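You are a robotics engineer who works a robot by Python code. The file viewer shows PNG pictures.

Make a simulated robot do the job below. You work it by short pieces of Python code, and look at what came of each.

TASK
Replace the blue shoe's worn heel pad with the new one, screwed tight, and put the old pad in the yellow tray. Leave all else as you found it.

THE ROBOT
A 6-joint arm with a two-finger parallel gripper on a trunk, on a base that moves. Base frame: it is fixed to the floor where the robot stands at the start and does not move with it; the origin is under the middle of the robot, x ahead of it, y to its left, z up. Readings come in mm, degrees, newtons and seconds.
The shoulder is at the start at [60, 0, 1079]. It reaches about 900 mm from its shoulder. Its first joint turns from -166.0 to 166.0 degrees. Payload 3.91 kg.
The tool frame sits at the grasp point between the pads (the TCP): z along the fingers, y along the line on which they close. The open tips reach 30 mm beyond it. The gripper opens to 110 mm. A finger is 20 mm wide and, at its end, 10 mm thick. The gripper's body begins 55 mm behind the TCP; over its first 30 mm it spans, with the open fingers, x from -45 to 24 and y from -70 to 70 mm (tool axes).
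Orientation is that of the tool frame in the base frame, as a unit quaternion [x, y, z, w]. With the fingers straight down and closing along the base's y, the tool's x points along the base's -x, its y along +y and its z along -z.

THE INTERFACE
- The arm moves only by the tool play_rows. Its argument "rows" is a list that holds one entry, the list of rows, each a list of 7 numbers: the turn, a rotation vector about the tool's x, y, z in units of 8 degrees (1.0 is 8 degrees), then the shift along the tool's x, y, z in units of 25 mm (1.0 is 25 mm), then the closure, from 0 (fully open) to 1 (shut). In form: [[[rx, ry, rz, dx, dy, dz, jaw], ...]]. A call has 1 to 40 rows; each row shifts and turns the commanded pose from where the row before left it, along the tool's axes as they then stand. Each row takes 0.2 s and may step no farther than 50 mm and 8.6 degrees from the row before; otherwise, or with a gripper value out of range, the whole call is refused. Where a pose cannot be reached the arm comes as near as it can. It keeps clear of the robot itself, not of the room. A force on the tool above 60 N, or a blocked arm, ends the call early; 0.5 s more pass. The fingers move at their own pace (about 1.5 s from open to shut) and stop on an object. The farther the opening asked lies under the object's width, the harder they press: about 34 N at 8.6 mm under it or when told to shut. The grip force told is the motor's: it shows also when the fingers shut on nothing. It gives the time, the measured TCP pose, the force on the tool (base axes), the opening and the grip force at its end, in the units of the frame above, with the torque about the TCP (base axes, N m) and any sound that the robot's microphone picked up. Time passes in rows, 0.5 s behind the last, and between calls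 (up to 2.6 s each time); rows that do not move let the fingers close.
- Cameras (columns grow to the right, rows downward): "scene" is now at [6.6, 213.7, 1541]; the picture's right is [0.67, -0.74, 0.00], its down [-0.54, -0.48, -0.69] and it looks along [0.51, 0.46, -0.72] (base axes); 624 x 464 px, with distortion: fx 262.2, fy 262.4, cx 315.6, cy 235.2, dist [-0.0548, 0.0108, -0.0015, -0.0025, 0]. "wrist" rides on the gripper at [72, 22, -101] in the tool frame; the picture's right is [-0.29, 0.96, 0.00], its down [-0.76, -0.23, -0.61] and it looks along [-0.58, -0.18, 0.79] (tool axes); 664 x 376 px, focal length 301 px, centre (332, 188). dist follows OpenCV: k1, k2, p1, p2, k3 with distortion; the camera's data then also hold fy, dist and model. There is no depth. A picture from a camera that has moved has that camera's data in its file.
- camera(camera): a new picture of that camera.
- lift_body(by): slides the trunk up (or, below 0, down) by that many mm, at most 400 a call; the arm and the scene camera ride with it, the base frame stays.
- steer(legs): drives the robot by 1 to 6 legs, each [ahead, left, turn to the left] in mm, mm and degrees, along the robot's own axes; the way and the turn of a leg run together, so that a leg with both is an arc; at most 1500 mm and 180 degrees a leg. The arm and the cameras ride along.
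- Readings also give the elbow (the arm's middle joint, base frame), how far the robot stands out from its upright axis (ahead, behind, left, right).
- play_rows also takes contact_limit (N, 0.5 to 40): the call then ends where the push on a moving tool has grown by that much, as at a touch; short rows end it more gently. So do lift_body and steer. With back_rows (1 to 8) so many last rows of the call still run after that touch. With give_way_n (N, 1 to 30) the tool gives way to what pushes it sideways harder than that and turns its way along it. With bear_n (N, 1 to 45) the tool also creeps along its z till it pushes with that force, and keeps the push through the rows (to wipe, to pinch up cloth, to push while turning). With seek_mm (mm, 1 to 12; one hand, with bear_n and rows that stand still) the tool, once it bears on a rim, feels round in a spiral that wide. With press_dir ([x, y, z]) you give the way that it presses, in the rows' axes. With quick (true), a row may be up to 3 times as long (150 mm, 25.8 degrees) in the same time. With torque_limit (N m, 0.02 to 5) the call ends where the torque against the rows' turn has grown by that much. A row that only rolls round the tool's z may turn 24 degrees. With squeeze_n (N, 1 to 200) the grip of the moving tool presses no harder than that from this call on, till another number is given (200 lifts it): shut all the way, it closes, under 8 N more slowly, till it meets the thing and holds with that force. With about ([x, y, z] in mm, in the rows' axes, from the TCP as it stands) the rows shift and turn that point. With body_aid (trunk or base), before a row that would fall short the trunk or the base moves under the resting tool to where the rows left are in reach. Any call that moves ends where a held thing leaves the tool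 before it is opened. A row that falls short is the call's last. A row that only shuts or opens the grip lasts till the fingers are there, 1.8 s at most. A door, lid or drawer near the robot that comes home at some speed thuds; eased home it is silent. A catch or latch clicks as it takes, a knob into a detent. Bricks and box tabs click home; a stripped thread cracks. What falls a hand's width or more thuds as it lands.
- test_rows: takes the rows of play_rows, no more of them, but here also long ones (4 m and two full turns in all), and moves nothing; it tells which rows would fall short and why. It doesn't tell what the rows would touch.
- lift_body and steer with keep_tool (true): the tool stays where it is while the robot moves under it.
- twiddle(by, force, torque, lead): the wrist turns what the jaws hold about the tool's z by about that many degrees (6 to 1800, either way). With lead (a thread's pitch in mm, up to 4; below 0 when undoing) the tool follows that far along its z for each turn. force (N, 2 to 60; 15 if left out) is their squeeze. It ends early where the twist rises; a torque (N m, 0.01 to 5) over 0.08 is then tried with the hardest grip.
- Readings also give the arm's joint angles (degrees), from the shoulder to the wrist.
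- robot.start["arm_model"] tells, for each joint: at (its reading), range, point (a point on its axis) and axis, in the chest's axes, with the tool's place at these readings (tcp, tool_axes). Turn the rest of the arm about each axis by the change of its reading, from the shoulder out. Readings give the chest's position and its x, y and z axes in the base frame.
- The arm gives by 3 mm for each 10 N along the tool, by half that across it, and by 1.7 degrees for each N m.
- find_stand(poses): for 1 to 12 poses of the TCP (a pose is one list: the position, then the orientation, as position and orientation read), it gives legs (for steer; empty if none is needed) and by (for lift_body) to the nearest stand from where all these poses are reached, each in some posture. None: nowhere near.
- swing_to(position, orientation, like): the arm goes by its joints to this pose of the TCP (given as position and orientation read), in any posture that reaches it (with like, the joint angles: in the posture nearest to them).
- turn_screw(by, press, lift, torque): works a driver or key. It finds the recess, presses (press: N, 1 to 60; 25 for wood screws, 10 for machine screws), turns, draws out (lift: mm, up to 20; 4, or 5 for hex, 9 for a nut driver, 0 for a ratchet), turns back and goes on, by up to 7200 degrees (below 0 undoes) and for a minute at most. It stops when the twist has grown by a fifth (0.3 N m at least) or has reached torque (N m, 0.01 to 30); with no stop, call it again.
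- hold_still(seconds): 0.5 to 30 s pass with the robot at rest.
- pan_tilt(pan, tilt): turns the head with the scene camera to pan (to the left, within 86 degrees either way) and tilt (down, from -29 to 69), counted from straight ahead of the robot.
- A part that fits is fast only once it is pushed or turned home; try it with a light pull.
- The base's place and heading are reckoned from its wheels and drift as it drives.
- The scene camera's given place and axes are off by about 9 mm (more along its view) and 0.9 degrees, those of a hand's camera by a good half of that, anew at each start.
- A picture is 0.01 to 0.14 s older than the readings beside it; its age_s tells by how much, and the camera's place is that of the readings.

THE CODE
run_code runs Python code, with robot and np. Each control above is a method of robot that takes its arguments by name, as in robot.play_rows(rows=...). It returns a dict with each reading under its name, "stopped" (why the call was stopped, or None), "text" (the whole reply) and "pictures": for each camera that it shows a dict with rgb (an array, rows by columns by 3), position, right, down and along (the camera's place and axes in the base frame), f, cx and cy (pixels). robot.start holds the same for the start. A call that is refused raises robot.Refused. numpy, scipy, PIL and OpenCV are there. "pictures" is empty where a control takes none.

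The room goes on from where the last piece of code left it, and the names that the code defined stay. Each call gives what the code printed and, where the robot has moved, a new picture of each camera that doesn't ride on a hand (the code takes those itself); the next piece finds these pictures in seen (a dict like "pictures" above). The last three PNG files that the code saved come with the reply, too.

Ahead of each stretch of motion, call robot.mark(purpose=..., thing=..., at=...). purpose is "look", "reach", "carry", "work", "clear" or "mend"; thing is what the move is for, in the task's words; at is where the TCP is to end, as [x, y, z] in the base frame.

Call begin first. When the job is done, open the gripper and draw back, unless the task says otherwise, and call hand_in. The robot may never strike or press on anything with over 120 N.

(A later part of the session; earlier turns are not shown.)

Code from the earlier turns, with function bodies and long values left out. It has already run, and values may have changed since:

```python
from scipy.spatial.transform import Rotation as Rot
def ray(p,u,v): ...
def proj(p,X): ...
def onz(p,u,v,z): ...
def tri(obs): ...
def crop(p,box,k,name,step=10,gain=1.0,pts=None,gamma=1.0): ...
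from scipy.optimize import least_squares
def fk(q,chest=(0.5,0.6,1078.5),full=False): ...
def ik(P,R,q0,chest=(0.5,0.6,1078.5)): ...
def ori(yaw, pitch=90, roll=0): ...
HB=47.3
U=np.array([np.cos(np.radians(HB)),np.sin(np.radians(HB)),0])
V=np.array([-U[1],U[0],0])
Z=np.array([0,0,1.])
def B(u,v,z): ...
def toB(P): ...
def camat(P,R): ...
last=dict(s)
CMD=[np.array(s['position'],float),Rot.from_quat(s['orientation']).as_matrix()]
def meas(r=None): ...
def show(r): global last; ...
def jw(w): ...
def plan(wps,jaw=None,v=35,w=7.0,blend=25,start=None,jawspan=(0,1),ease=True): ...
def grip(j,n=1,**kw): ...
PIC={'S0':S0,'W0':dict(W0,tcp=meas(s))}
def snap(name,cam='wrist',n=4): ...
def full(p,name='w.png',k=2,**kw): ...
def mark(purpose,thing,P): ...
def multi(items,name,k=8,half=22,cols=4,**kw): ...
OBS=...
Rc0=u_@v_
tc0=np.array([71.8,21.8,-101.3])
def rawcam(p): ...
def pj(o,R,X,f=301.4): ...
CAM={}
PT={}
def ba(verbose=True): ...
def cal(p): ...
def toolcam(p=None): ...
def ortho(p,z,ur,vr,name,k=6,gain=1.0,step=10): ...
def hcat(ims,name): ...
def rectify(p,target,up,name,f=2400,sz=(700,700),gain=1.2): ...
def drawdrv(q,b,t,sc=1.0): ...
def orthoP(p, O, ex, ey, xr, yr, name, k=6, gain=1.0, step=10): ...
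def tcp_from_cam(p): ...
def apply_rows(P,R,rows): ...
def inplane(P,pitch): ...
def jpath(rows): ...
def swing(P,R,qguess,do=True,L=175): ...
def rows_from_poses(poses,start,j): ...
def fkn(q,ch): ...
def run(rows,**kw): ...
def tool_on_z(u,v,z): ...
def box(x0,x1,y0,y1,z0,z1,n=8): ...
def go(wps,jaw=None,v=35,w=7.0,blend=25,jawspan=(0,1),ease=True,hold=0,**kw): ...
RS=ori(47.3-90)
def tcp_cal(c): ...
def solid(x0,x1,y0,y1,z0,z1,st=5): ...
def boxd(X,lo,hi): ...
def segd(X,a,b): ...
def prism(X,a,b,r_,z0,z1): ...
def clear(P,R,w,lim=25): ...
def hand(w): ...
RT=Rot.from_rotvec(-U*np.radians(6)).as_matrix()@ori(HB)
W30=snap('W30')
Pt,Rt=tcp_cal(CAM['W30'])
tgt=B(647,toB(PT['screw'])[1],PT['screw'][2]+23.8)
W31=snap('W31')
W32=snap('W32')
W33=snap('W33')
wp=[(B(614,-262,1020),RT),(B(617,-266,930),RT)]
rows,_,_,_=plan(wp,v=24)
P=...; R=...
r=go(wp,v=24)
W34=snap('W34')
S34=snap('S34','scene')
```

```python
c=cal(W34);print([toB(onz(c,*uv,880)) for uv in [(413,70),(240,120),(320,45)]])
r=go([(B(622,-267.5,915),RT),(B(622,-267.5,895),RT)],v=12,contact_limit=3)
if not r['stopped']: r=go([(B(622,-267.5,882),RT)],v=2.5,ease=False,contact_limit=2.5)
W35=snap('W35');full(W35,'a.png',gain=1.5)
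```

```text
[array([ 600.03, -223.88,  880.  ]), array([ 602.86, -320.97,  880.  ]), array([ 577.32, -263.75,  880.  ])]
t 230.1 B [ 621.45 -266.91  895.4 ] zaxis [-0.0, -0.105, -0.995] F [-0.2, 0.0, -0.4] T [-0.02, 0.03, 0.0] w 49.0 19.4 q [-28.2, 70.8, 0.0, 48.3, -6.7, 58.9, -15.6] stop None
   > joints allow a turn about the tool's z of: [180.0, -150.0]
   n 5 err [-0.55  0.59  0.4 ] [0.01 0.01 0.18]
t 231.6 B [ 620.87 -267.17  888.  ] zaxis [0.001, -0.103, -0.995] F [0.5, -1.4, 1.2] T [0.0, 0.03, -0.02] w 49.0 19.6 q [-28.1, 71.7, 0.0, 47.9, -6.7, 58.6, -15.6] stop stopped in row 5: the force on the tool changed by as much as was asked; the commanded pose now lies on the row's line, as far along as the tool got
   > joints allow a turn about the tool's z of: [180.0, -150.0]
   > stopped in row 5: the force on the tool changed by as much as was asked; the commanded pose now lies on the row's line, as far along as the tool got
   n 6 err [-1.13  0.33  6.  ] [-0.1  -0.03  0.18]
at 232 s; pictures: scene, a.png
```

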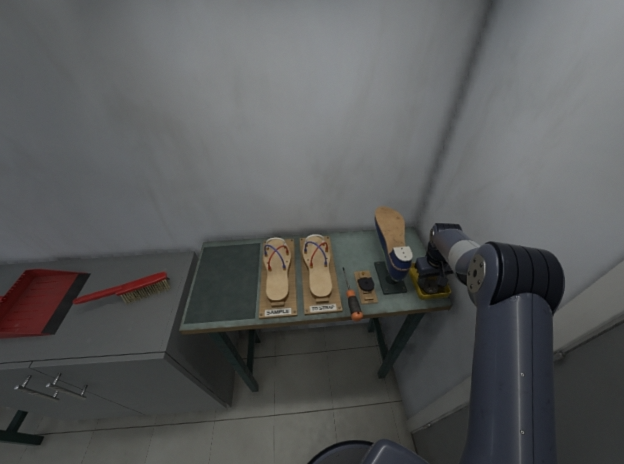

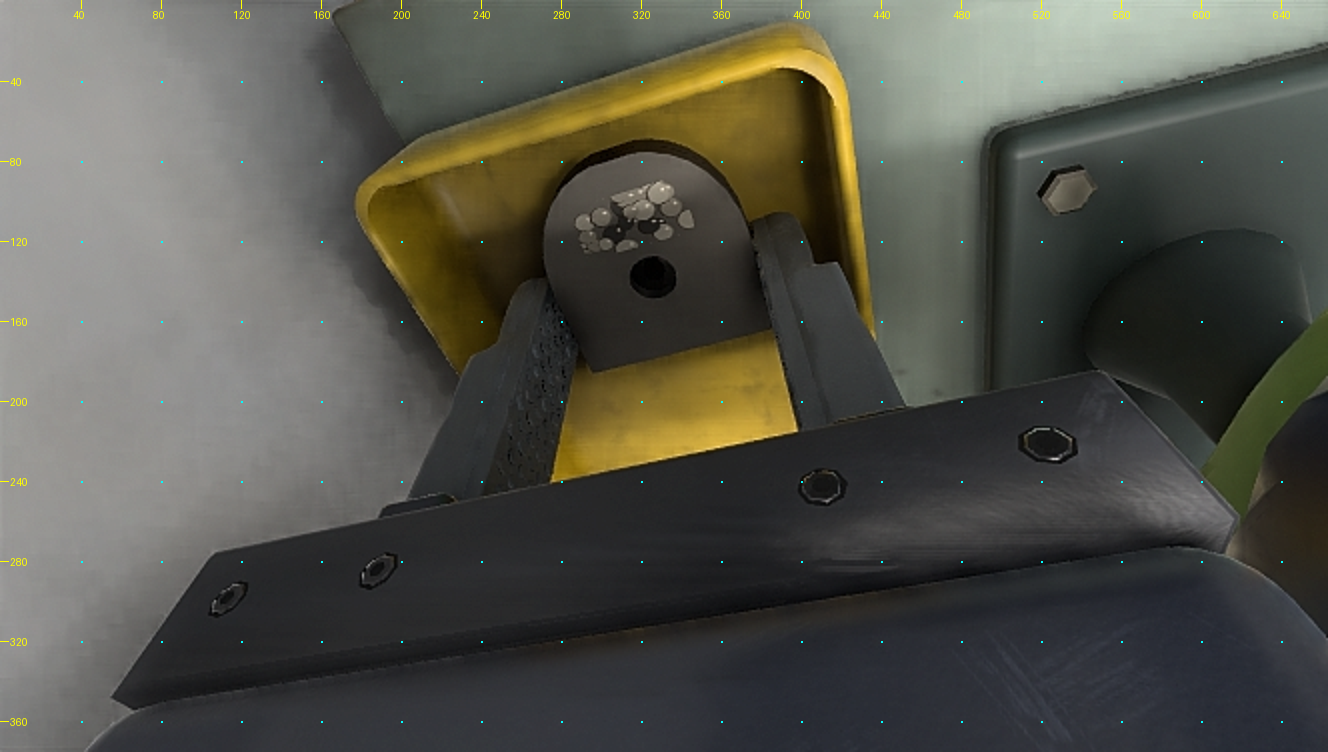

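```python
mark('clear','old heel pad',B(615,-262,940))
grip(jw(54))
r=go([(B(620,-264,925),RT),(B(612,-260,945),RT)],v=16)
W36=snap('W36');full(W36,'a.png',gain=1.5)
# new pad frame
def padframe(yaw,tilt):
    f=B(np.cos(np.radians(yaw))*np.cos(np.radians(tilt)),np.sin(np.radians(yaw))*np.cos(np.radians(tilt)),-np.sin(np.radians(tilt)))
    l=B(-np.sin(np.radians(yaw)),np.cos(np.radians(yaw)),0);return np.c_[f,l,np.cross(f,l)]
PF=padframe(4.7,9.3);PH=PT['padhole']
hcat([orthoP(CAM[k],PH,-PF[:,1],PF[:,0],(-32,32),(-36,30),None,8,2.2,4) for k in ('W26','W21')]+[orthoP(cal(PIC['W29']),PH,-PF[:,1],PF[:,0],(-32,32),(-36,30),None,8,2.2,4)],'b.png')
def grasp_pose(pitch,fx):
    R=ori(HB+4.7,pitch);corner=PH+PF@np.array([fx,0,-8.0]);return corner-R@np.array([9.5,0,29.5]),R
HF=padframe(0,0)
ch=np.array(last['chest position'])
for pitch in (42,47,52,57,62):
  for fx in (-2,3):
    P,R=grasp_pose(pitch,fx);Ph=PT['screw']+HF@PF.T@(P-PH);Rh=HF@PF.T@R
    print(pitch,fx,toB(P),clear(P,R,58,16))
  for dz in (0,-100,-200):
    print('     ',dz,ik(P,R,[-45,60,0,80,0,20,0],ch+Z*dz)[0].round(),ik(Ph,Rh,[-37,40,0,80,0,20,0],ch+Z*dz)[0].round())
```

```text
t 232.4 B [ 622.83 -267.68  887.2 ] zaxis [-0.002, -0.104, -0.995] F [-0.3, 0.2, -0.1] T [0.03, -0.04, 0.0] w 54.1 0.0 q [-28.1, 71.7, 0.0, 47.8, -6.7, 58.7, -15.7] stop None
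   > mean force: [0.04, -0.21, 0.42]
   > joints allow a turn about the tool's z of: [180.0, -150.0]
t 233.9 B [ 612.27 -259.19  944.7 ] zaxis [-0.003, -0.106, -0.994] F [0.1, -0.1, 0.4] T [0.02, -0.01, 0.01] w 54.1 0.1 q [-28.5, 64.4, 0.0, 52.1, -6.5, 61.7, -15.6] stop None
   > joints allow a turn about the tool's z of: [180.0, -150.0]
   n 6 err [ 0.27  0.81 -0.3 ] [0.07 0.16 0.17]
42 -2 [628.14 -67.06 885.76] {'fing/shoe': 11.1, 'fing/bench': 7.3, 'fing/driver': 4.3, 'fing/plate': 8.9, 'fing/bars': 13.0, 'body/shoe': 9.6}
42 3 [633.06 -66.66 884.95] {'fing/shoe': 11.0, 'fing/bench': 6.4, 'fing/driver': 6.1, 'fing/plate': 8.4, 'fing/bars': 14.7, 'body/shoe': 6.5}
      0 [-43.  63.   0.  89. -19. -21.  12.] [-32.  44.   0.  96. -39. -20.  29.]
      -100 [-43.  49.   0.  93. -37. -11.  30.] [-32.  32.   0.  93. -84. -13.  76.]
      -200 [ -43.   37.    0.   91. -123.   -8.  117.] [-32.  23.   0.  86.  41.  19. -48.]
47 -2 [630.53 -66.86 887.01] {'fing/shoe': 11.0, 'fing/bench': 7.3, 'fing/driver': 5.5, 'fing/plate': 9.8, 'fing/bars': 13.7, 'body/shoe': 5.1}
47 3 [635.45 -66.46 886.21] {'fing/shoe': 11.0, 'fing/bench': 6.4, 'fing/driver': 7.8, 'fing/plate': 9.7, 'fing/bars': 15.5, 'body/shoe': 2.6}
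      0 [-43.  62.   0.  87. -28. -13.  21.] [-33.  43.   0.  93. -57. -14.  47.]
      -100 [-43.  48.   0.  90. -84.  -6.  77.] [-33.  32.   0.  90.  58.  13. -67.]
      -200 [-43.  37.   0.  88.  26.  14. -31.] [-33.  24.   0.  82.  27.  25. -34.]
52 -2 [633.01 -66.66 888.06] {'fing/shoe': 11.0, 'fing/bench': 7.3, 'fing/driver': 6.9, 'fing/plate': 9.9, 'fing/bars': 14.2, 'body/shoe': 1.6}
52 3 [637.93 -66.26 887.25] {'fing/shoe': 11.0, 'fing/bench': 6.5, 'fing/driver': 9.6, 'fing/plate': 10.2, 'body/shoe': -0.0}
      0 [-43.  61.   0.  84. -59.  -6.  52.] [-33.  42.   0.  90.  85.  10. -95.]
      -100 [-43.  48.   0.  86.  35.   9. -41.] [-33.  32.   0.  86.  34.  18. -42.]
      -200 [-43.  38.   0.  83.  14.  22. -20.] [-33.  25.   0.  77.  19.  32. -26.]
57 -2 [635.58 -66.45 888.88] {'fing/shoe': 11.0, 'fing/bench': 7.3, 'fing/driver': 8.3, 'fing/plate': 10.0, 'fing/bars': 14.7, 'body/shoe': -0.6}
57 3 [640.5  -66.05 888.07] {'fing/shoe': 11.0, 'fing/bench': 6.5, 'fing/driver': 11.1, 'fing/plate': 10.3, 'body/shoe': -1.0}
      0 [-44.  61.   0.  81.  41.   7. -48.] [-34.  42.   0.  87.  45.  13. -54.]
      -100 [-44.  49.   0.  82.  16.  17. -22.] [-34.  33.   0.  82.  22.  25. -30.]
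      -200 [-44.  39.   0.  79.   9.  30. -15.] [-34.  27.   0.  73.  14.  40. -21.]
62 -2 [638.21 -66.23 889.47] {'fing/shoe': 11.0, 'fing/bench': 7.3, 'fing/driver': 9.7, 'fing/plate': 10.1, 'fing/bars': 15.3, 'body/shoe': -1.0}
62 3 [643.13 -65.83 888.66] {'fing/shoe': 11.0, 'fing/bench': 6.5, 'fing/driver': 12.6, 'fing/plate': 10.4, 'body/shoe': -1.0}
      0 [-44.  62.   0.  77.  16.  14. -22.] [-34.  43.   0.  83.  25.  19. -34.]
      -100 [-44.  50.   0.  78.   9.  25. -15.] [-34.  34.   0.  78.  15.  33. -23.]
      -200 [-44.  41.   0.  74.   6.  37. -12.] [-34.  29.   0.  67.  11.  48. -18.]
at 234 s; pictures: scene, a.png, b.png
```

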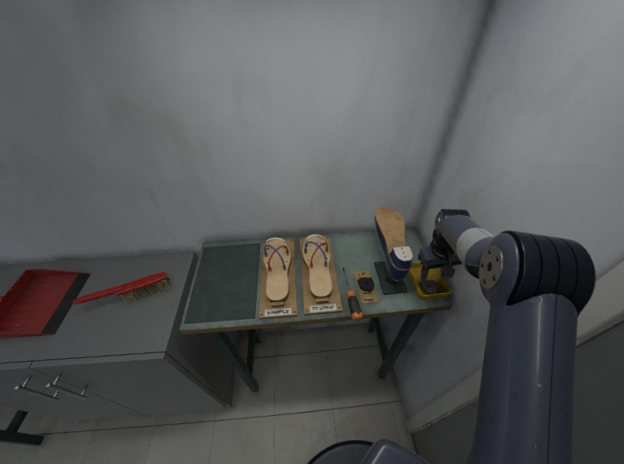

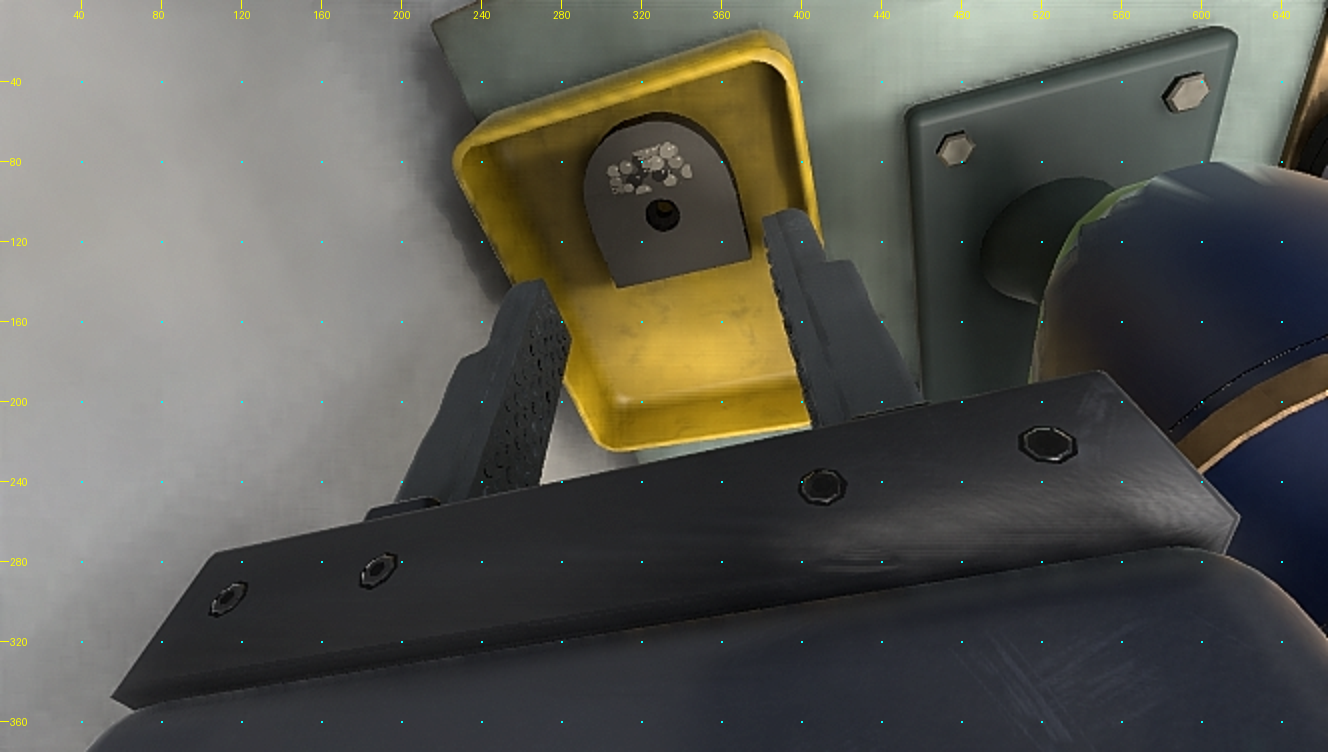

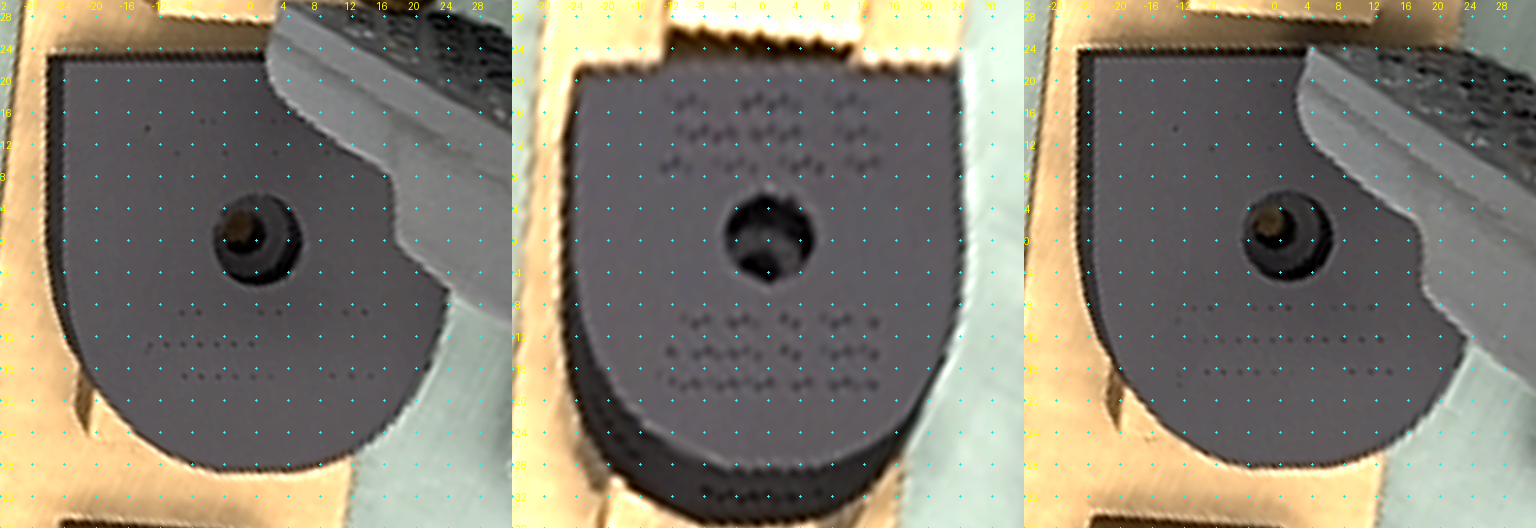

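```python
RG=np.c_[-PF[:,0],PF[:,1],-PF[:,2]]
PG=PH+PF@np.array([3.5,6.5,22.8])
print(toB(PG),clear(PG,RG,68,16))
wp=[(B(545,-235,950),ori(HB)),(B(535,-90,950),ori(HB+2,92)),(B(600,-48,945),ori(HB+4,96)),(PG+Z*38+V*5,RG),(PG+Z*20,RG)]
rows,_,_,_=plan(wp,v=30,blend=35);P,R=CMD
for r_ in rows:
    P,R=apply_rows(P,R,[r_]);print(toB(P),clear(P,R,68,20))
mark('reach','new heel pad',PG)
r=go(wp,v=30,blend=35,jaw=jw(68),jawspan=(.3,1))
W37=snap('W37');c=cal(W37);print(toB(tcp_from_cam(W37)[0]),proj(c,PH))
crop(W37,(230,50,450,200),6,'a.png',gain=1.6)
```

```text
[653.49 -58.46 888.47] {'fing/shoe': 13.6, 'fing/bench': 6.2, 'fing/driver': 7.7, 'fing/plate': 11.5, 'body/shoe': 6.0}
[ 603.65 -256.88  945.62] {'body/shoe': 13.9, 'body/wall': 19.4}
[ 583.37 -249.32  947.14] {'body/shoe': 18.8}
[ 559.61 -237.41  948.89] {}
[ 546.2  -218.02  949.82] {}
[ 542.03 -191.92  950.  ] {}
[ 540.1  -163.91  950.  ] {}
[ 538.17 -135.89  950.  ] {}
[ 538.12 -108.83  949.87] {}
[547.49 -86.51 949.06] {}
[567.05 -69.29 947.53] {}
[589.99 -56.54 945.02] {'body/shoe': 15.6}
[615.69 -50.24 939.33] {'body/shoe': 16.9}
[640.54 -52.29 930.38] {'fing/shoe': 19.7, 'body/shoe': 12.7}
[653.49 -56.06 917.08] {'fing/shoe': 15.7, 'fing/driver': 17.6, 'body/shoe': 8.4}
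[653.49 -58.46 908.47] {'fing/shoe': 13.3, 'fing/driver': 12.5, 'fing/plate': 17.9, 'body/shoe': 6.0}
t 237.3 B [655.8  -58.33 906.1 ] zaxis [-0.167, -0.012, -0.986] F [0.5, 0.3, 0.1] T [0.0, -0.01, 0.02] w 68.0 0.1 q [-46.2, 75.8, 0.0, 35.6, -0.9, 78.2, -5.8] stop None
   > joints allow a turn about the tool's z of: [170.0, -160.0]
   n 15 err [ 2.3   0.13 -2.37] [-0.1   0.35 -0.16]
[655.43 -58.73 905.93] [316.66 129.11]
at 237 s; pictures: scene, a.png
```

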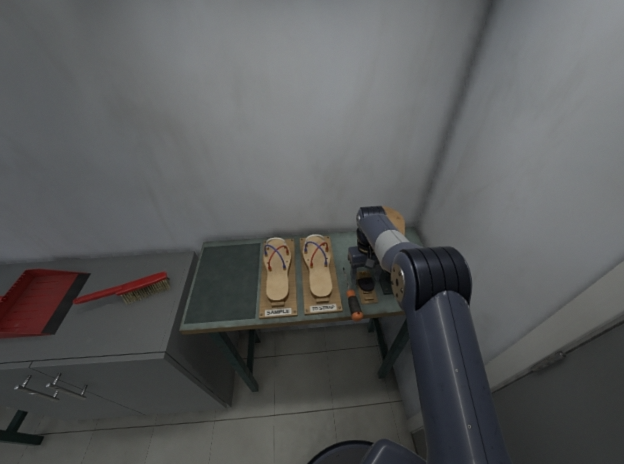

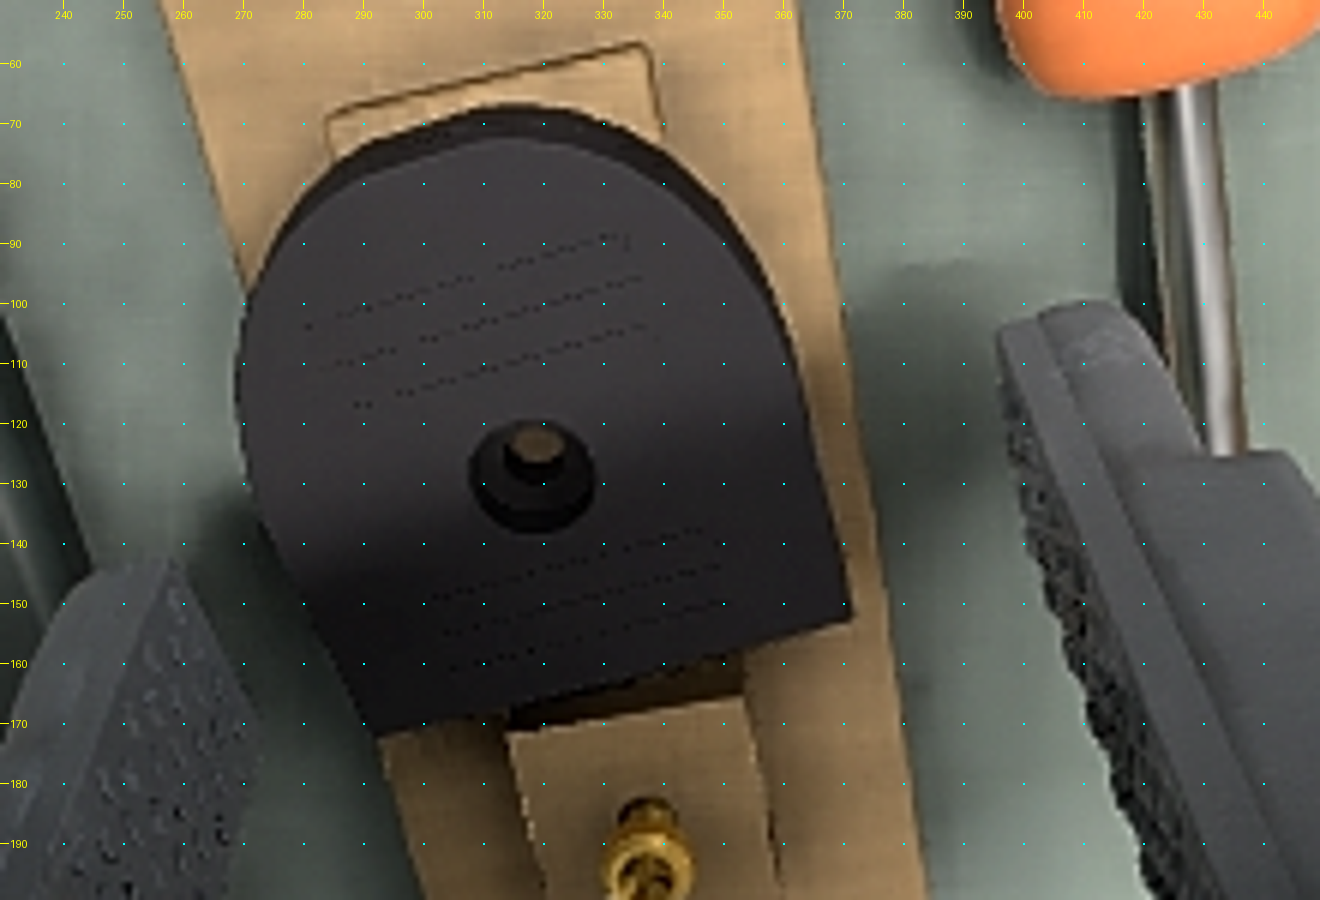

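```python
OBS['padhole']['W37']=(318.1,128.8);OBS['pad_l']['W37']=(371.7,152.6);OBS['pad_r']['W37']=(292.5,172.7)
ba(False)
Pt,Rt=tcp_cal(CAM['W37']);print(toB(Pt),[toB(PT[k]) for k in ('padhole','pad_l','pad_r')],[Rt.T@(PT[k]-Pt) for k in ('padhole','pad_l','pad_r')])
PH=PT['padhole'];PG=PH+PF@np.array([3.5,6.3,23.0])
r=go([(CMD[0]+PG-Pt,None)],v=8,contact_limit=4)
W38=snap('W38');print(toB(tcp_from_cam(W38)[0]),toB(PG))
if not r['stopped']:
    r=grip(1.0,2,squeeze_n=25)
W39=snap('W39')
crop(W38,(230,50,450,210),6,'b.png',gain=1.8)
crop(W39,(230,50,450,210),6,'a.png',gain=1.8)
```

```text
mount [ 1.89  2.7  -1.01 -0.4  -0.18 -0.24  9.41 29.21] sd [0.43 0.53 0.72 0.13 0.14 0.11 0.18 0.82] rms 0.5286410748367644
fing [[0.1, -0.3], [-0.2, 0.0], [-0.9, 0.3], [0.7, 0.1], [0.5, 0.7], [-1.3, 0.3], [-0.9, 0.2], [0.7, -0.5], [-1.4, 0.5], [0.7, -0.7]]
[655.57 -59.1  906.08] [array([646.87, -65.36, 866.51]), array([666.53, -39.71, 863.02]), array([671.83, -87.34, 860.66])] [array([ 2.43, -5.54, 40.55]), array([-19.63,  18.34,  40.37]), array([-21.22, -29.57,  42.43])]
t 238.7 B [653.23 -57.16 889.9 ] zaxis [-0.166, -0.015, -0.986] F [-0.5, -0.2, -0.8] T [0.0, 0.03, 0.0] w 68.0 0.0 q [-46.3, 77.0, 0.0, 36.3, -0.9, 76.1, -5.5] stop None
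   > joints allow a turn about the tool's z of: [170.0, -160.0]
   n 5 err [ 1.8   0.68 -1.13] [ 0.06  0.3  -0.15]
[654.09 -57.67 889.76] [653.5  -58.49 888.64]
t 240.0 B [653.03 -56.8  890.1 ] zaxis [-0.163, -0.014, -0.986] F [0.0, 0.0, 0.7] T [0.01, -0.05, -0.02] w 49.2 23.1 q [-46.4, 76.8, 0.0, 36.7, -1.0, 75.8, -5.4] stop None
   > mean force: [-0.17, -0.12, 0.23]
   > joints allow a turn about the tool's z of: [170.0, -160.0]
at 240 s; pictures: scene, b.png, a.png
```

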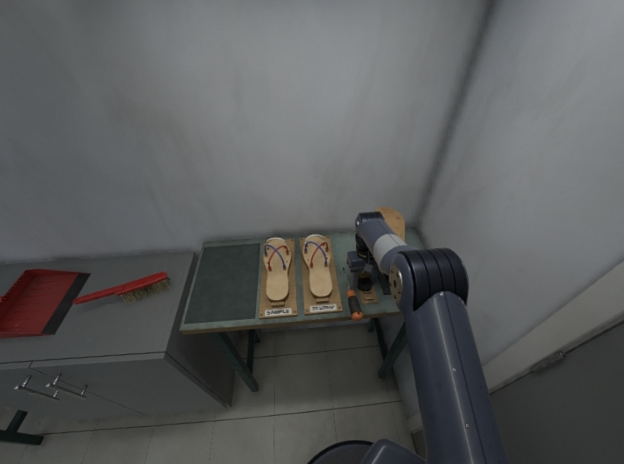

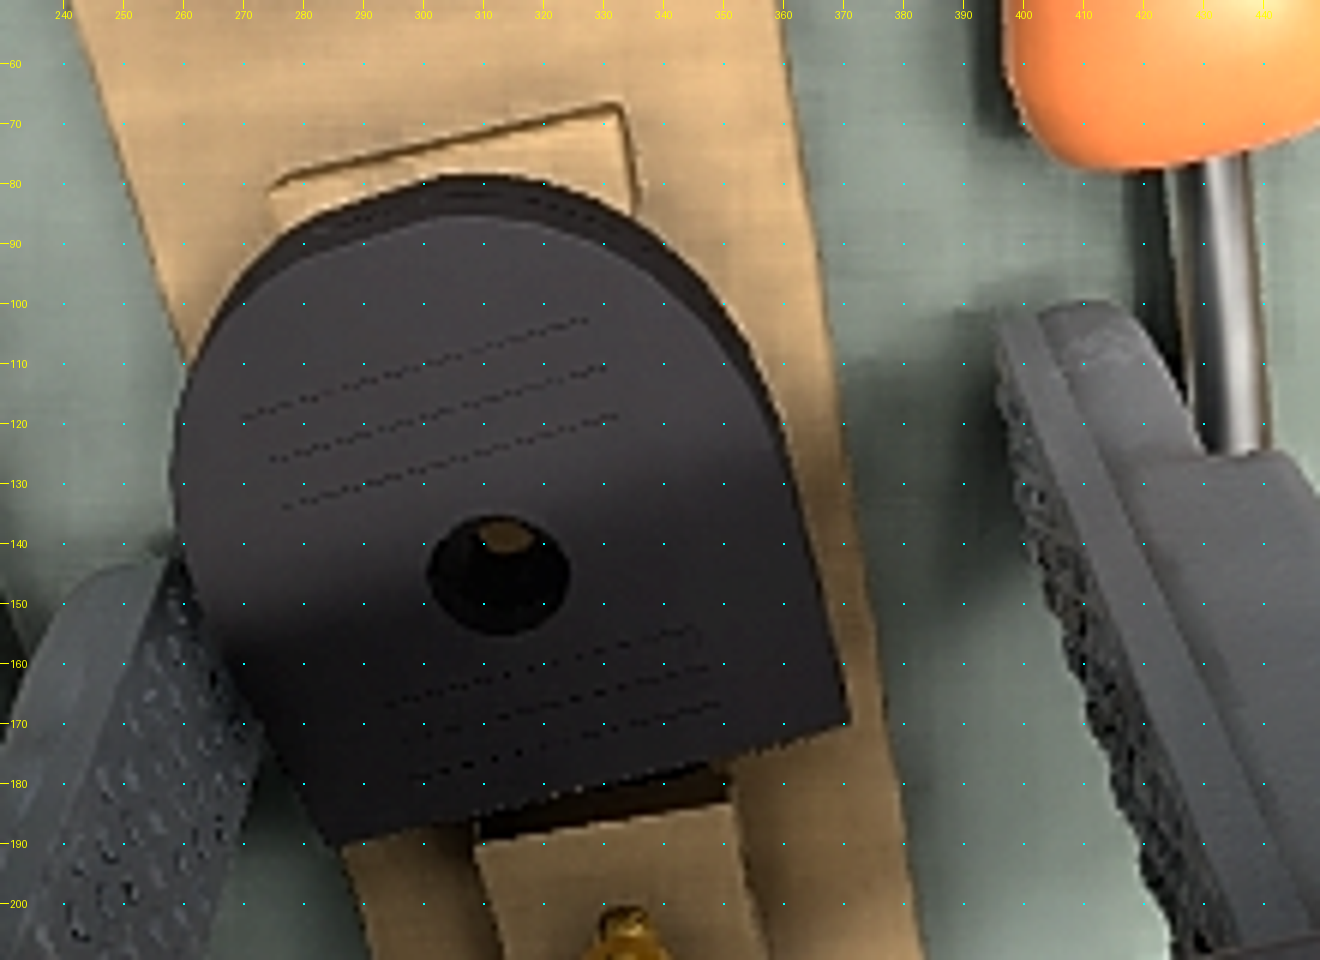

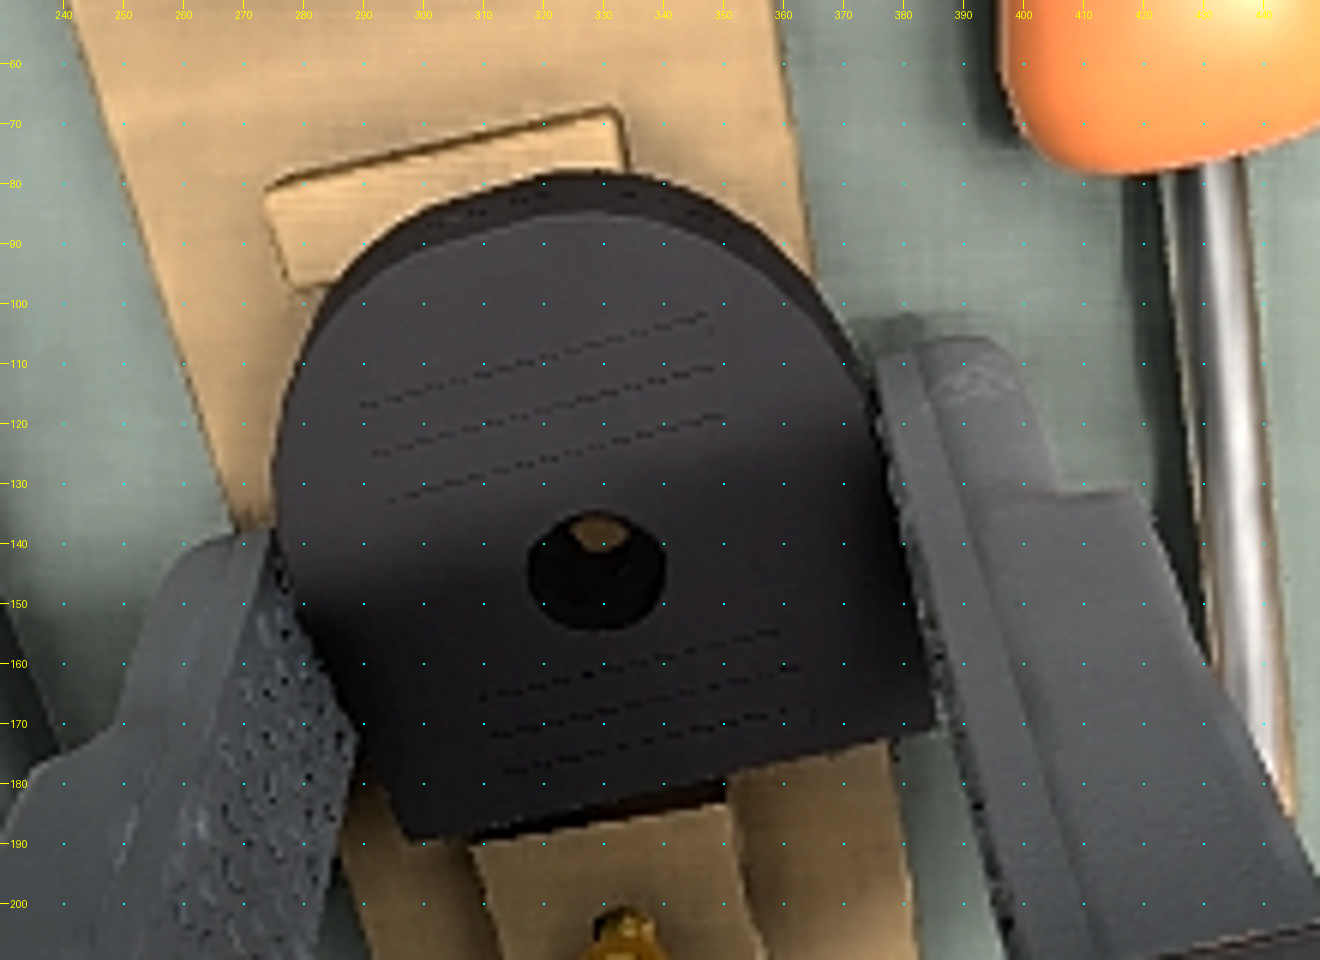

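```python
hT=tool_on_z(328.9,144.5,24.3);lT=tool_on_z(385.8,170.8,24.3);rT=tool_on_z(297,189.7,24.3);print(hT,lT,rT,np.linalg.norm(lT-rT))
print('old',tool_on_z(326,137.9,22.2),tool_on_z(386,163.3,22.2),tool_on_z(295.7,186,22.2))
SC=PT['screw'].copy();RH=ori(HB)
SEAT=SC-RH@hT
mark('carry','new heel pad',SEAT)
r=go([(CMD[0]+Z*14+V*2,None)],v=7)
r=go([(B(648,-42,960),ori(HB+3,96)),(B(646,-55,1070),ori(HB+1,92)),(SEAT+Z*30,RH),(SEAT+Z*15,RH)],v=26,blend=30)
W40=snap('W40');print(toB(tcp_from_cam(W40)[0]),toB(SEAT))
crop(W40,(240,30,430,200),6,'a.png',gain=1.6)
```

```text
[ 0.62  0.04 24.3 ] [-22.49  23.56  24.3 ] [-21.04 -24.7   24.3 ] 48.28436627087848
old [ 5.51  0.16 22.2 ] [-16.53  24.48  22.2 ] [-17.03 -23.69  22.2 ]
t 241.1 B [652.69 -54.66 903.4 ] zaxis [-0.161, -0.012, -0.987] F [-0.7, 0.1, -1.0] T [0.01, 0.01, 0.0] w 49.2 22.1 q [-46.5, 75.4, 0.0, 37.2, -1.0, 76.8, -5.3] stop None
   > joints allow a turn about the tool's z of: [170.0, -160.0]
   n 4 err [ 1.26  1.18 -1.63] [-0.05 -0.01 -0.16]
t 244.0 B [ 642.8  -152.77 1064.3 ] zaxis [-0.004, -0.005, -1.0] F [-0.1, -0.6, 0.9] T [-0.01, 0.02, -0.01] w 49.2 22.4 q [-37.0, 56.5, 0.0, 45.3, -0.2, 78.2, -10.1] stop None
   > joints allow a turn about the tool's z of: [180.0, -160.0]
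   n 13 err [0.45 0.18 1.4 ] [0.27 0.24 0.01]
[ 642.85 -153.5  1064.45] [ 642.35 -152.95 1047.9 ]
at 244 s; pictures: scene, a.png
```

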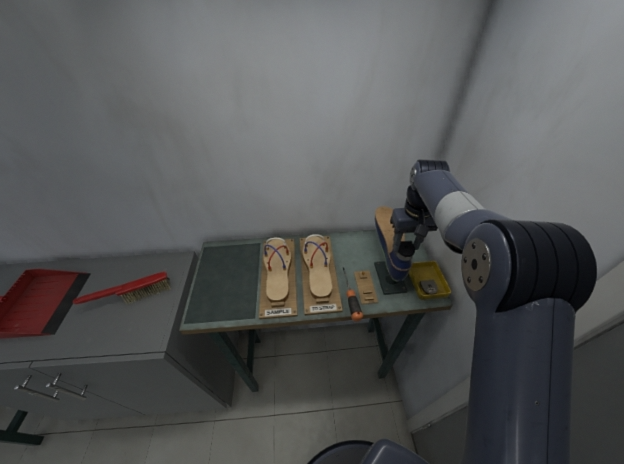

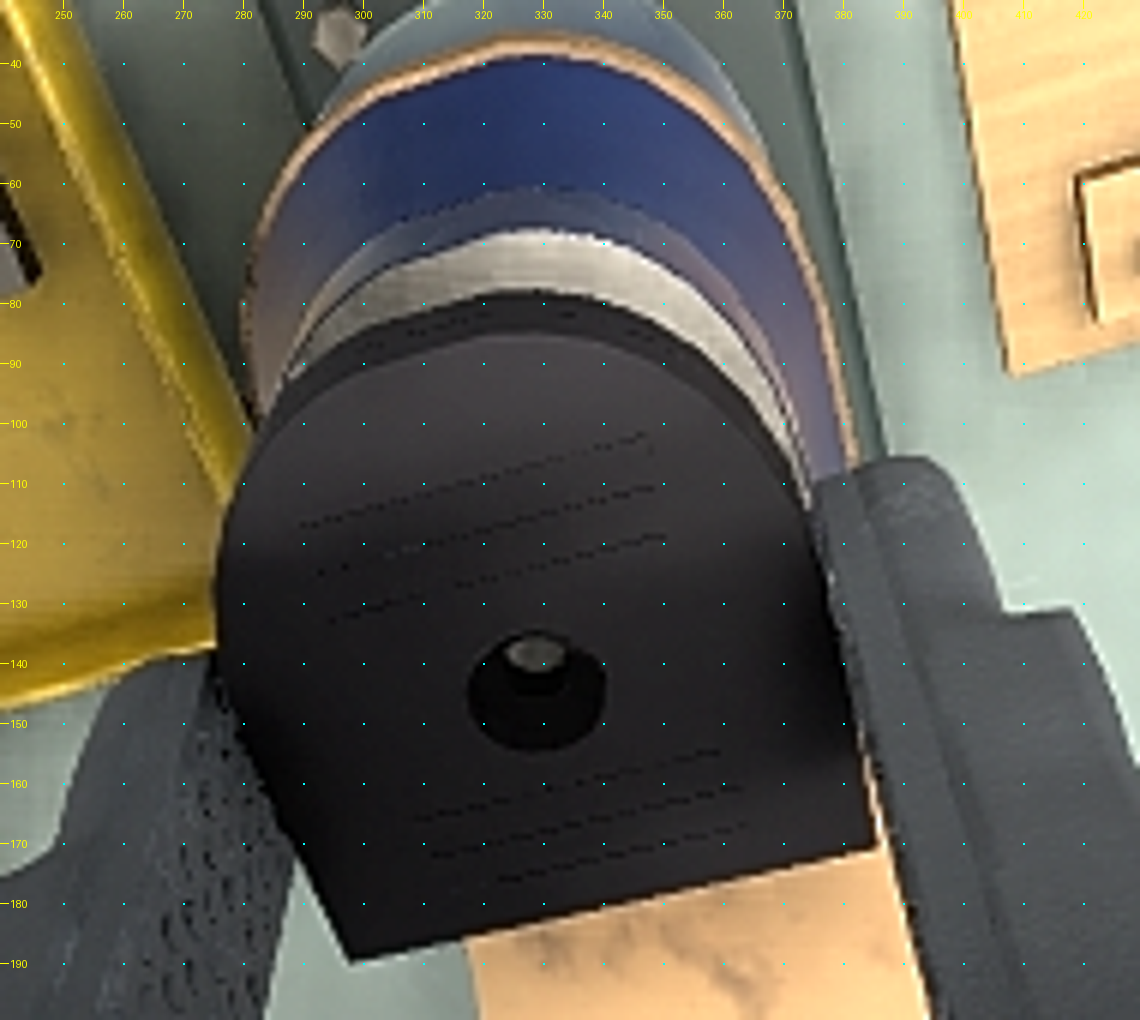

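```python
from scipy.ndimage import map_coordinates,gaussian_filter
def outline(part):
    if part=='edge': return [((22.3,y),(1,0)) for y in np.arange(-22,22.1,1.5)]
    if part=='left': return [((x,24.1),(0,1)) for x in np.arange(-4,21,1.5)]
    if part=='right': return [((x,-24.1),(0,-1)) for x in np.arange(-4,21,1.5)]
    if part=='arc': return [((-4.6+24.1*np.cos(t),24.1*np.sin(t)),(np.cos(t),np.sin(t))) for t in np.radians(np.arange(115,246,4))]
    if part=='hole': return [((5.55*np.cos(t),5.55*np.sin(t)),(np.cos(t),np.sin(t))) for t in np.radians(np.arange(0,360,12))]
def fitpad(p,O,F,parts,free=(0,1,2,3,4,5),rng=2.2,name=None,box=(250,45,410,200),k=8,gain=2.0):
    tc=toolcam();g=gaussian_filter(p['rgb'].astype(float).mean(2),.6)
    M=[];N=[]
    for part,z in parts:
        for a,n in outline(part): M.append((*a,z));N.append((*n,0))
    M=np.array(M);N=np.array(N)
    def pr(X):
        c=(X-tc['position'])@np.c_[tc['right'],tc['down'],tc['along']];return np.c_[332+301.4*c[:,0]/c[:,2],188+301.4*c[:,1]/c[:,2]]
    def pose(x):
        y=np.zeros(6);y[list(free)]=x;return O+F@y[:3],F@Rot.from_rotvec(np.radians(y[3:])).as_matrix(),y
    x=np.zeros(len(free))
    for it in range(4):
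        o,R,_=pose(x);a=pr(o+M@R.T);T_=np.cross([0,0,1.],N);t=pr(o+(M+.1*T_)@R.T)-a;n=np.c_[t[:,1],-t[:,0]];n/=np.linalg.norm(n,axis=1)[:,None]
        ss=np.arange(-rng,rng+.01,.1);E=[];ok=[]
        for ai,ni in zip(a,n):
            q=ai+ss[:,None]*ni;v=map_coordinates(g,[q[:,1],q[:,0]],order=3,prefilter=False);d=np.abs(np.gradient(v));i=d.argmax();E.append(q[i]);ok.append(0<i<len(ss)-1 and d[i]>.15)
        E=np.array(E);ok=np.array(ok)
        f=lambda x:(((pr(pose(x)[0]+M@pose(x)[1].T)-E)*n).sum(1))[ok]
        r=least_squares(f,x,loss='soft_l1',f_scale=.2);x=r.x
    o,R,y=pose(x);print('fit',y,'origin',o,'n',ok.sum(),len(ok),'rms',np.sqrt(np.mean(r.fun**2)).round(2))
    if name: crop(p,box,k,name,gain=gain,pts=pr(o+M@R.T))
    return o,R
F0=np.diag([-1.,1,-1])
allp=[('edge',0),('right',0),('arc',0),('hole',0),('arc',-9)]
print('old seated');fitpad(PIC['W31'],np.array([5.5,.16,22.2]),F0,allp);fitpad(PIC['W31'],np.array([5.5,.16,22.2]),F0,allp,free=(0,1,2,5))
print('new');oN,RN=fitpad(W40,hT,F0,allp,name='a.png');oN,RN=fitpad(W40,hT,F0,allp,free=(0,1,2,5))
Pt,Rt=tcp_cal(cal(W40));hh=Rt.T@(SC-Z*9-Pt);print('heel pred',hh,np.degrees(Rot.from_matrix(F0.T@Rt.T@HF).as_rotvec()))
oH,_=fitpad(W40,hh,Rt.T@HF,[('arc',0)],free=(0,1),name='b.png',gain=1.2)
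Pt2,Rt2=tcp_cal(cal(PIC['W31']));print('W31 heel frame',Rt2.T@(SC-Pt2),np.degrees(Rot.from_matrix(F0.T@Rt2.T@HF).as_rotvec()))
```

```text
old seated
fit [-0.83  0.41  2.07  0.33  1.21  0.76] origin [ 6.33  0.57 20.13] n 140 143 rms 0.61
fit [-0.54  0.27  1.23  0.    0.    0.56] origin [ 6.04  0.43 20.97] n 141 143 rms 0.65
new
fit [-1.22  0.41  2.86  0.88  1.58 -0.53] origin [ 1.85  0.45 21.44] n 141 143 rms 0.55
fit [-0.79  0.17  1.69  0.    0.   -0.95] origin [ 1.42  0.22 22.61] n 139 143 rms 0.57
heel pred [ 0.91  0.44 49.78] [ 0.25 -0.21  0.07]
fit [ 0.36 -0.46  0.    0.    0.    0.  ] origin [ 0.55 -0.02 49.79] n 31 33 rms 0.89
W31 heel frame [ 5.23  0.64 22.39] [-0.07 -0.15  0.31]
at 244 s; pictures: a.png, b.png
```

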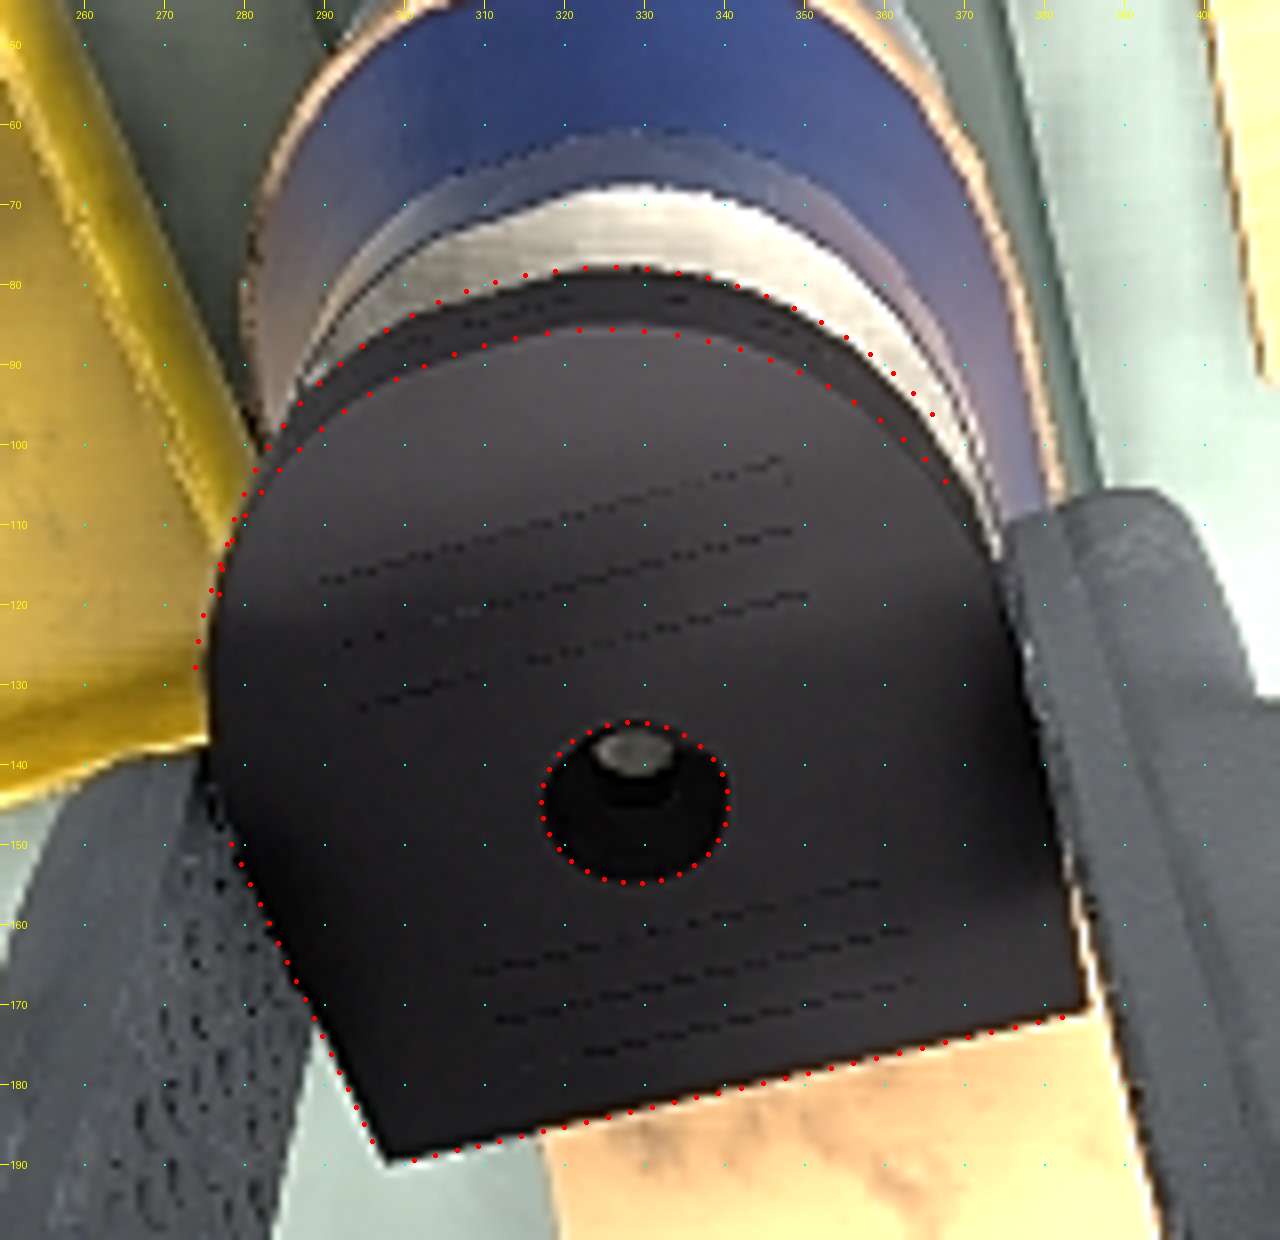

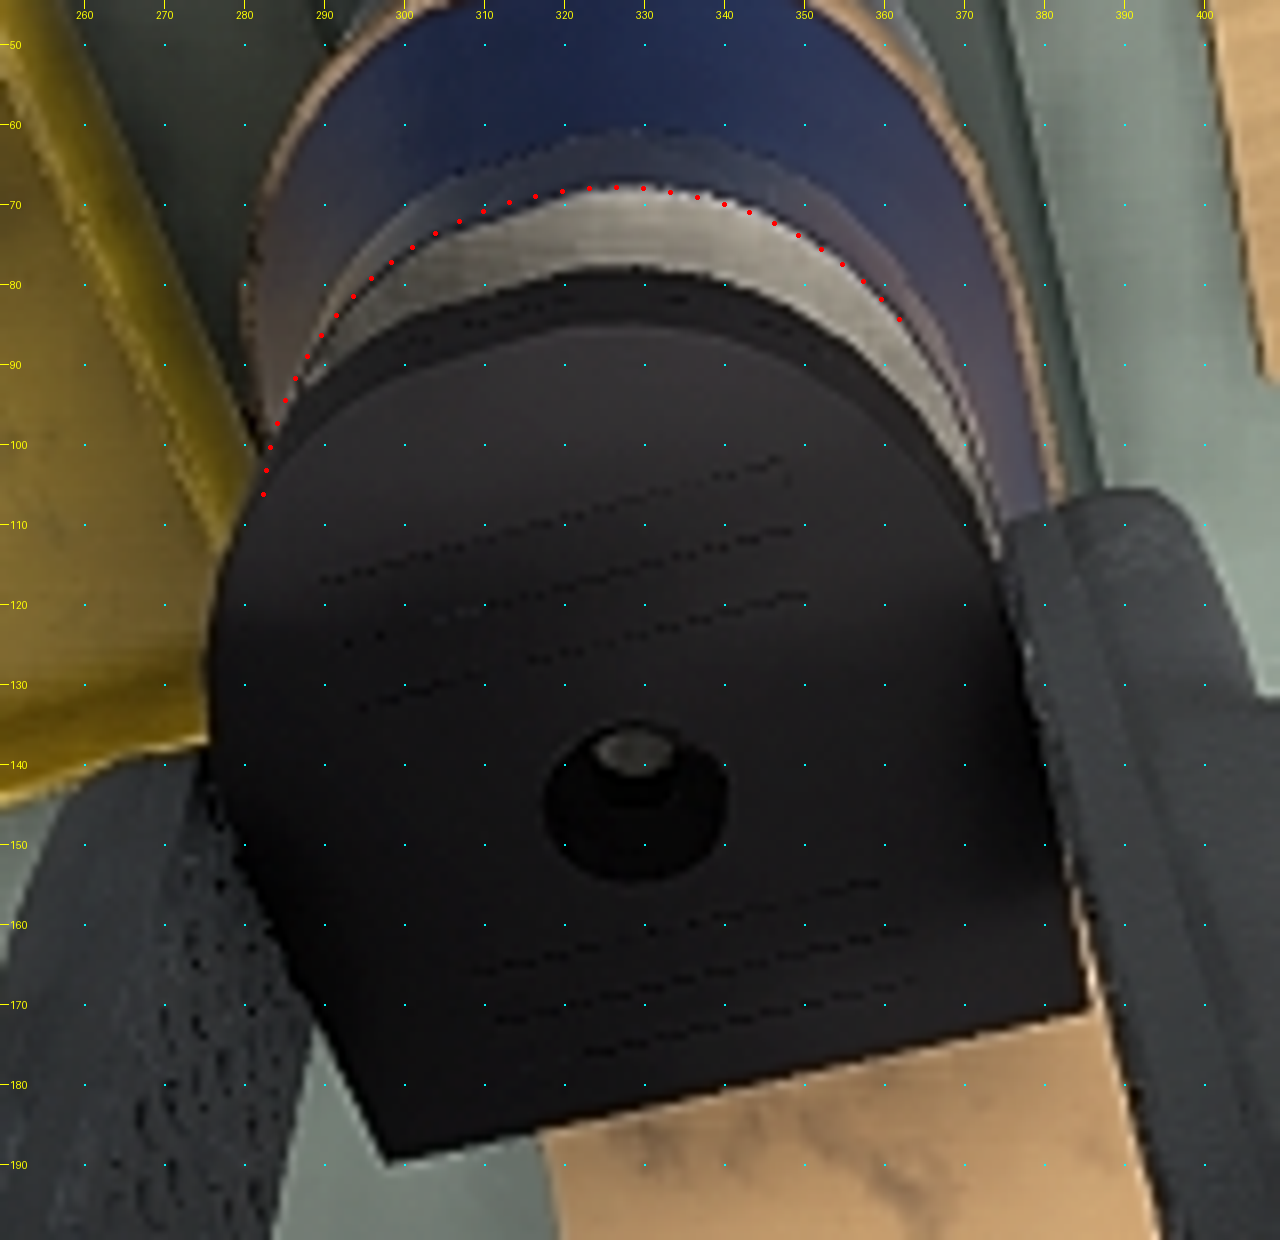

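```python
R1=ori(HB+1.2);zz=Rt[:,2]
P0=CMD[0].copy()
r=go([(P0+zz*10,R1)],v=6)
W41=snap('W41');print(toB(tcp_from_cam(W41)[0]))
Pt,Rt=tcp_cal(cal(W41));hh=Rt.T@(SC-Z*9-Pt);print('heel pred',hh)
oH,_=fitpad(W41,hh,Rt.T@HF,[('arc',0)],free=(0,1),name='b.png',gain=1.2,rng=1.5)
r=go([(P0+zz*19,R1)],v=1.5,ease=False,contact_limit=4)
W42=snap('W42');print(toB(tcp_from_cam(W42)[0]))
crop(W42,(250,45,410,200),8,'a.png',gain=2.0)
```

```text
t 245.1 B [ 643.57 -153.02 1053.4 ] zaxis [-0.006, -0.004, -1.0] F [0.0, 0.1, -0.2] T [-0.01, 0.0, -0.01] w 49.2 23.1 q [-37.1, 57.4, 0.0, 45.7, -0.3, 77.1, -11.0] stop None
   > joints allow a turn about the tool's z of: [180.0, -160.0]
   n 4 err [ 1.25 -0.02  0.5 ] [0.22 0.35 0.24]
[ 642.92 -152.23 1052.98]
heel pred [ 1.31 -0.14 38.6 ]
fit [ 0.21 -0.11  0.    0.    0.    0.  ] origin [ 1.1  -0.25 38.6 ] n 30 33 rms 0.53
t 246.9 B [ 643.74 -152.32 1047.  ] zaxis [-0.008, -0.008, -1.0] F [-1.1, -1.2, 0.8] T [-0.01, 0.02, -0.04] w 49.2 22.4 q [-37.1, 57.9, 0.0, 45.7, -0.3, 76.7, -10.9] stop stopped in row 6: the force on the tool changed by as much as was asked; the commanded pose now lies on the row's line, as far along as the tool got
   > joints allow a turn about the tool's z of: [180.0, -160.0]
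   > stopped in row 6: the force on the tool changed by as much as was asked; the commanded pose now lies on the row's line, as far along as the tool got
   n 6 err [1.46 0.72 3.1 ] [0.43 0.44 0.34]
[ 643.96 -153.36 1047.39]
at 247 s; pictures: scene, b.png, a.png
```

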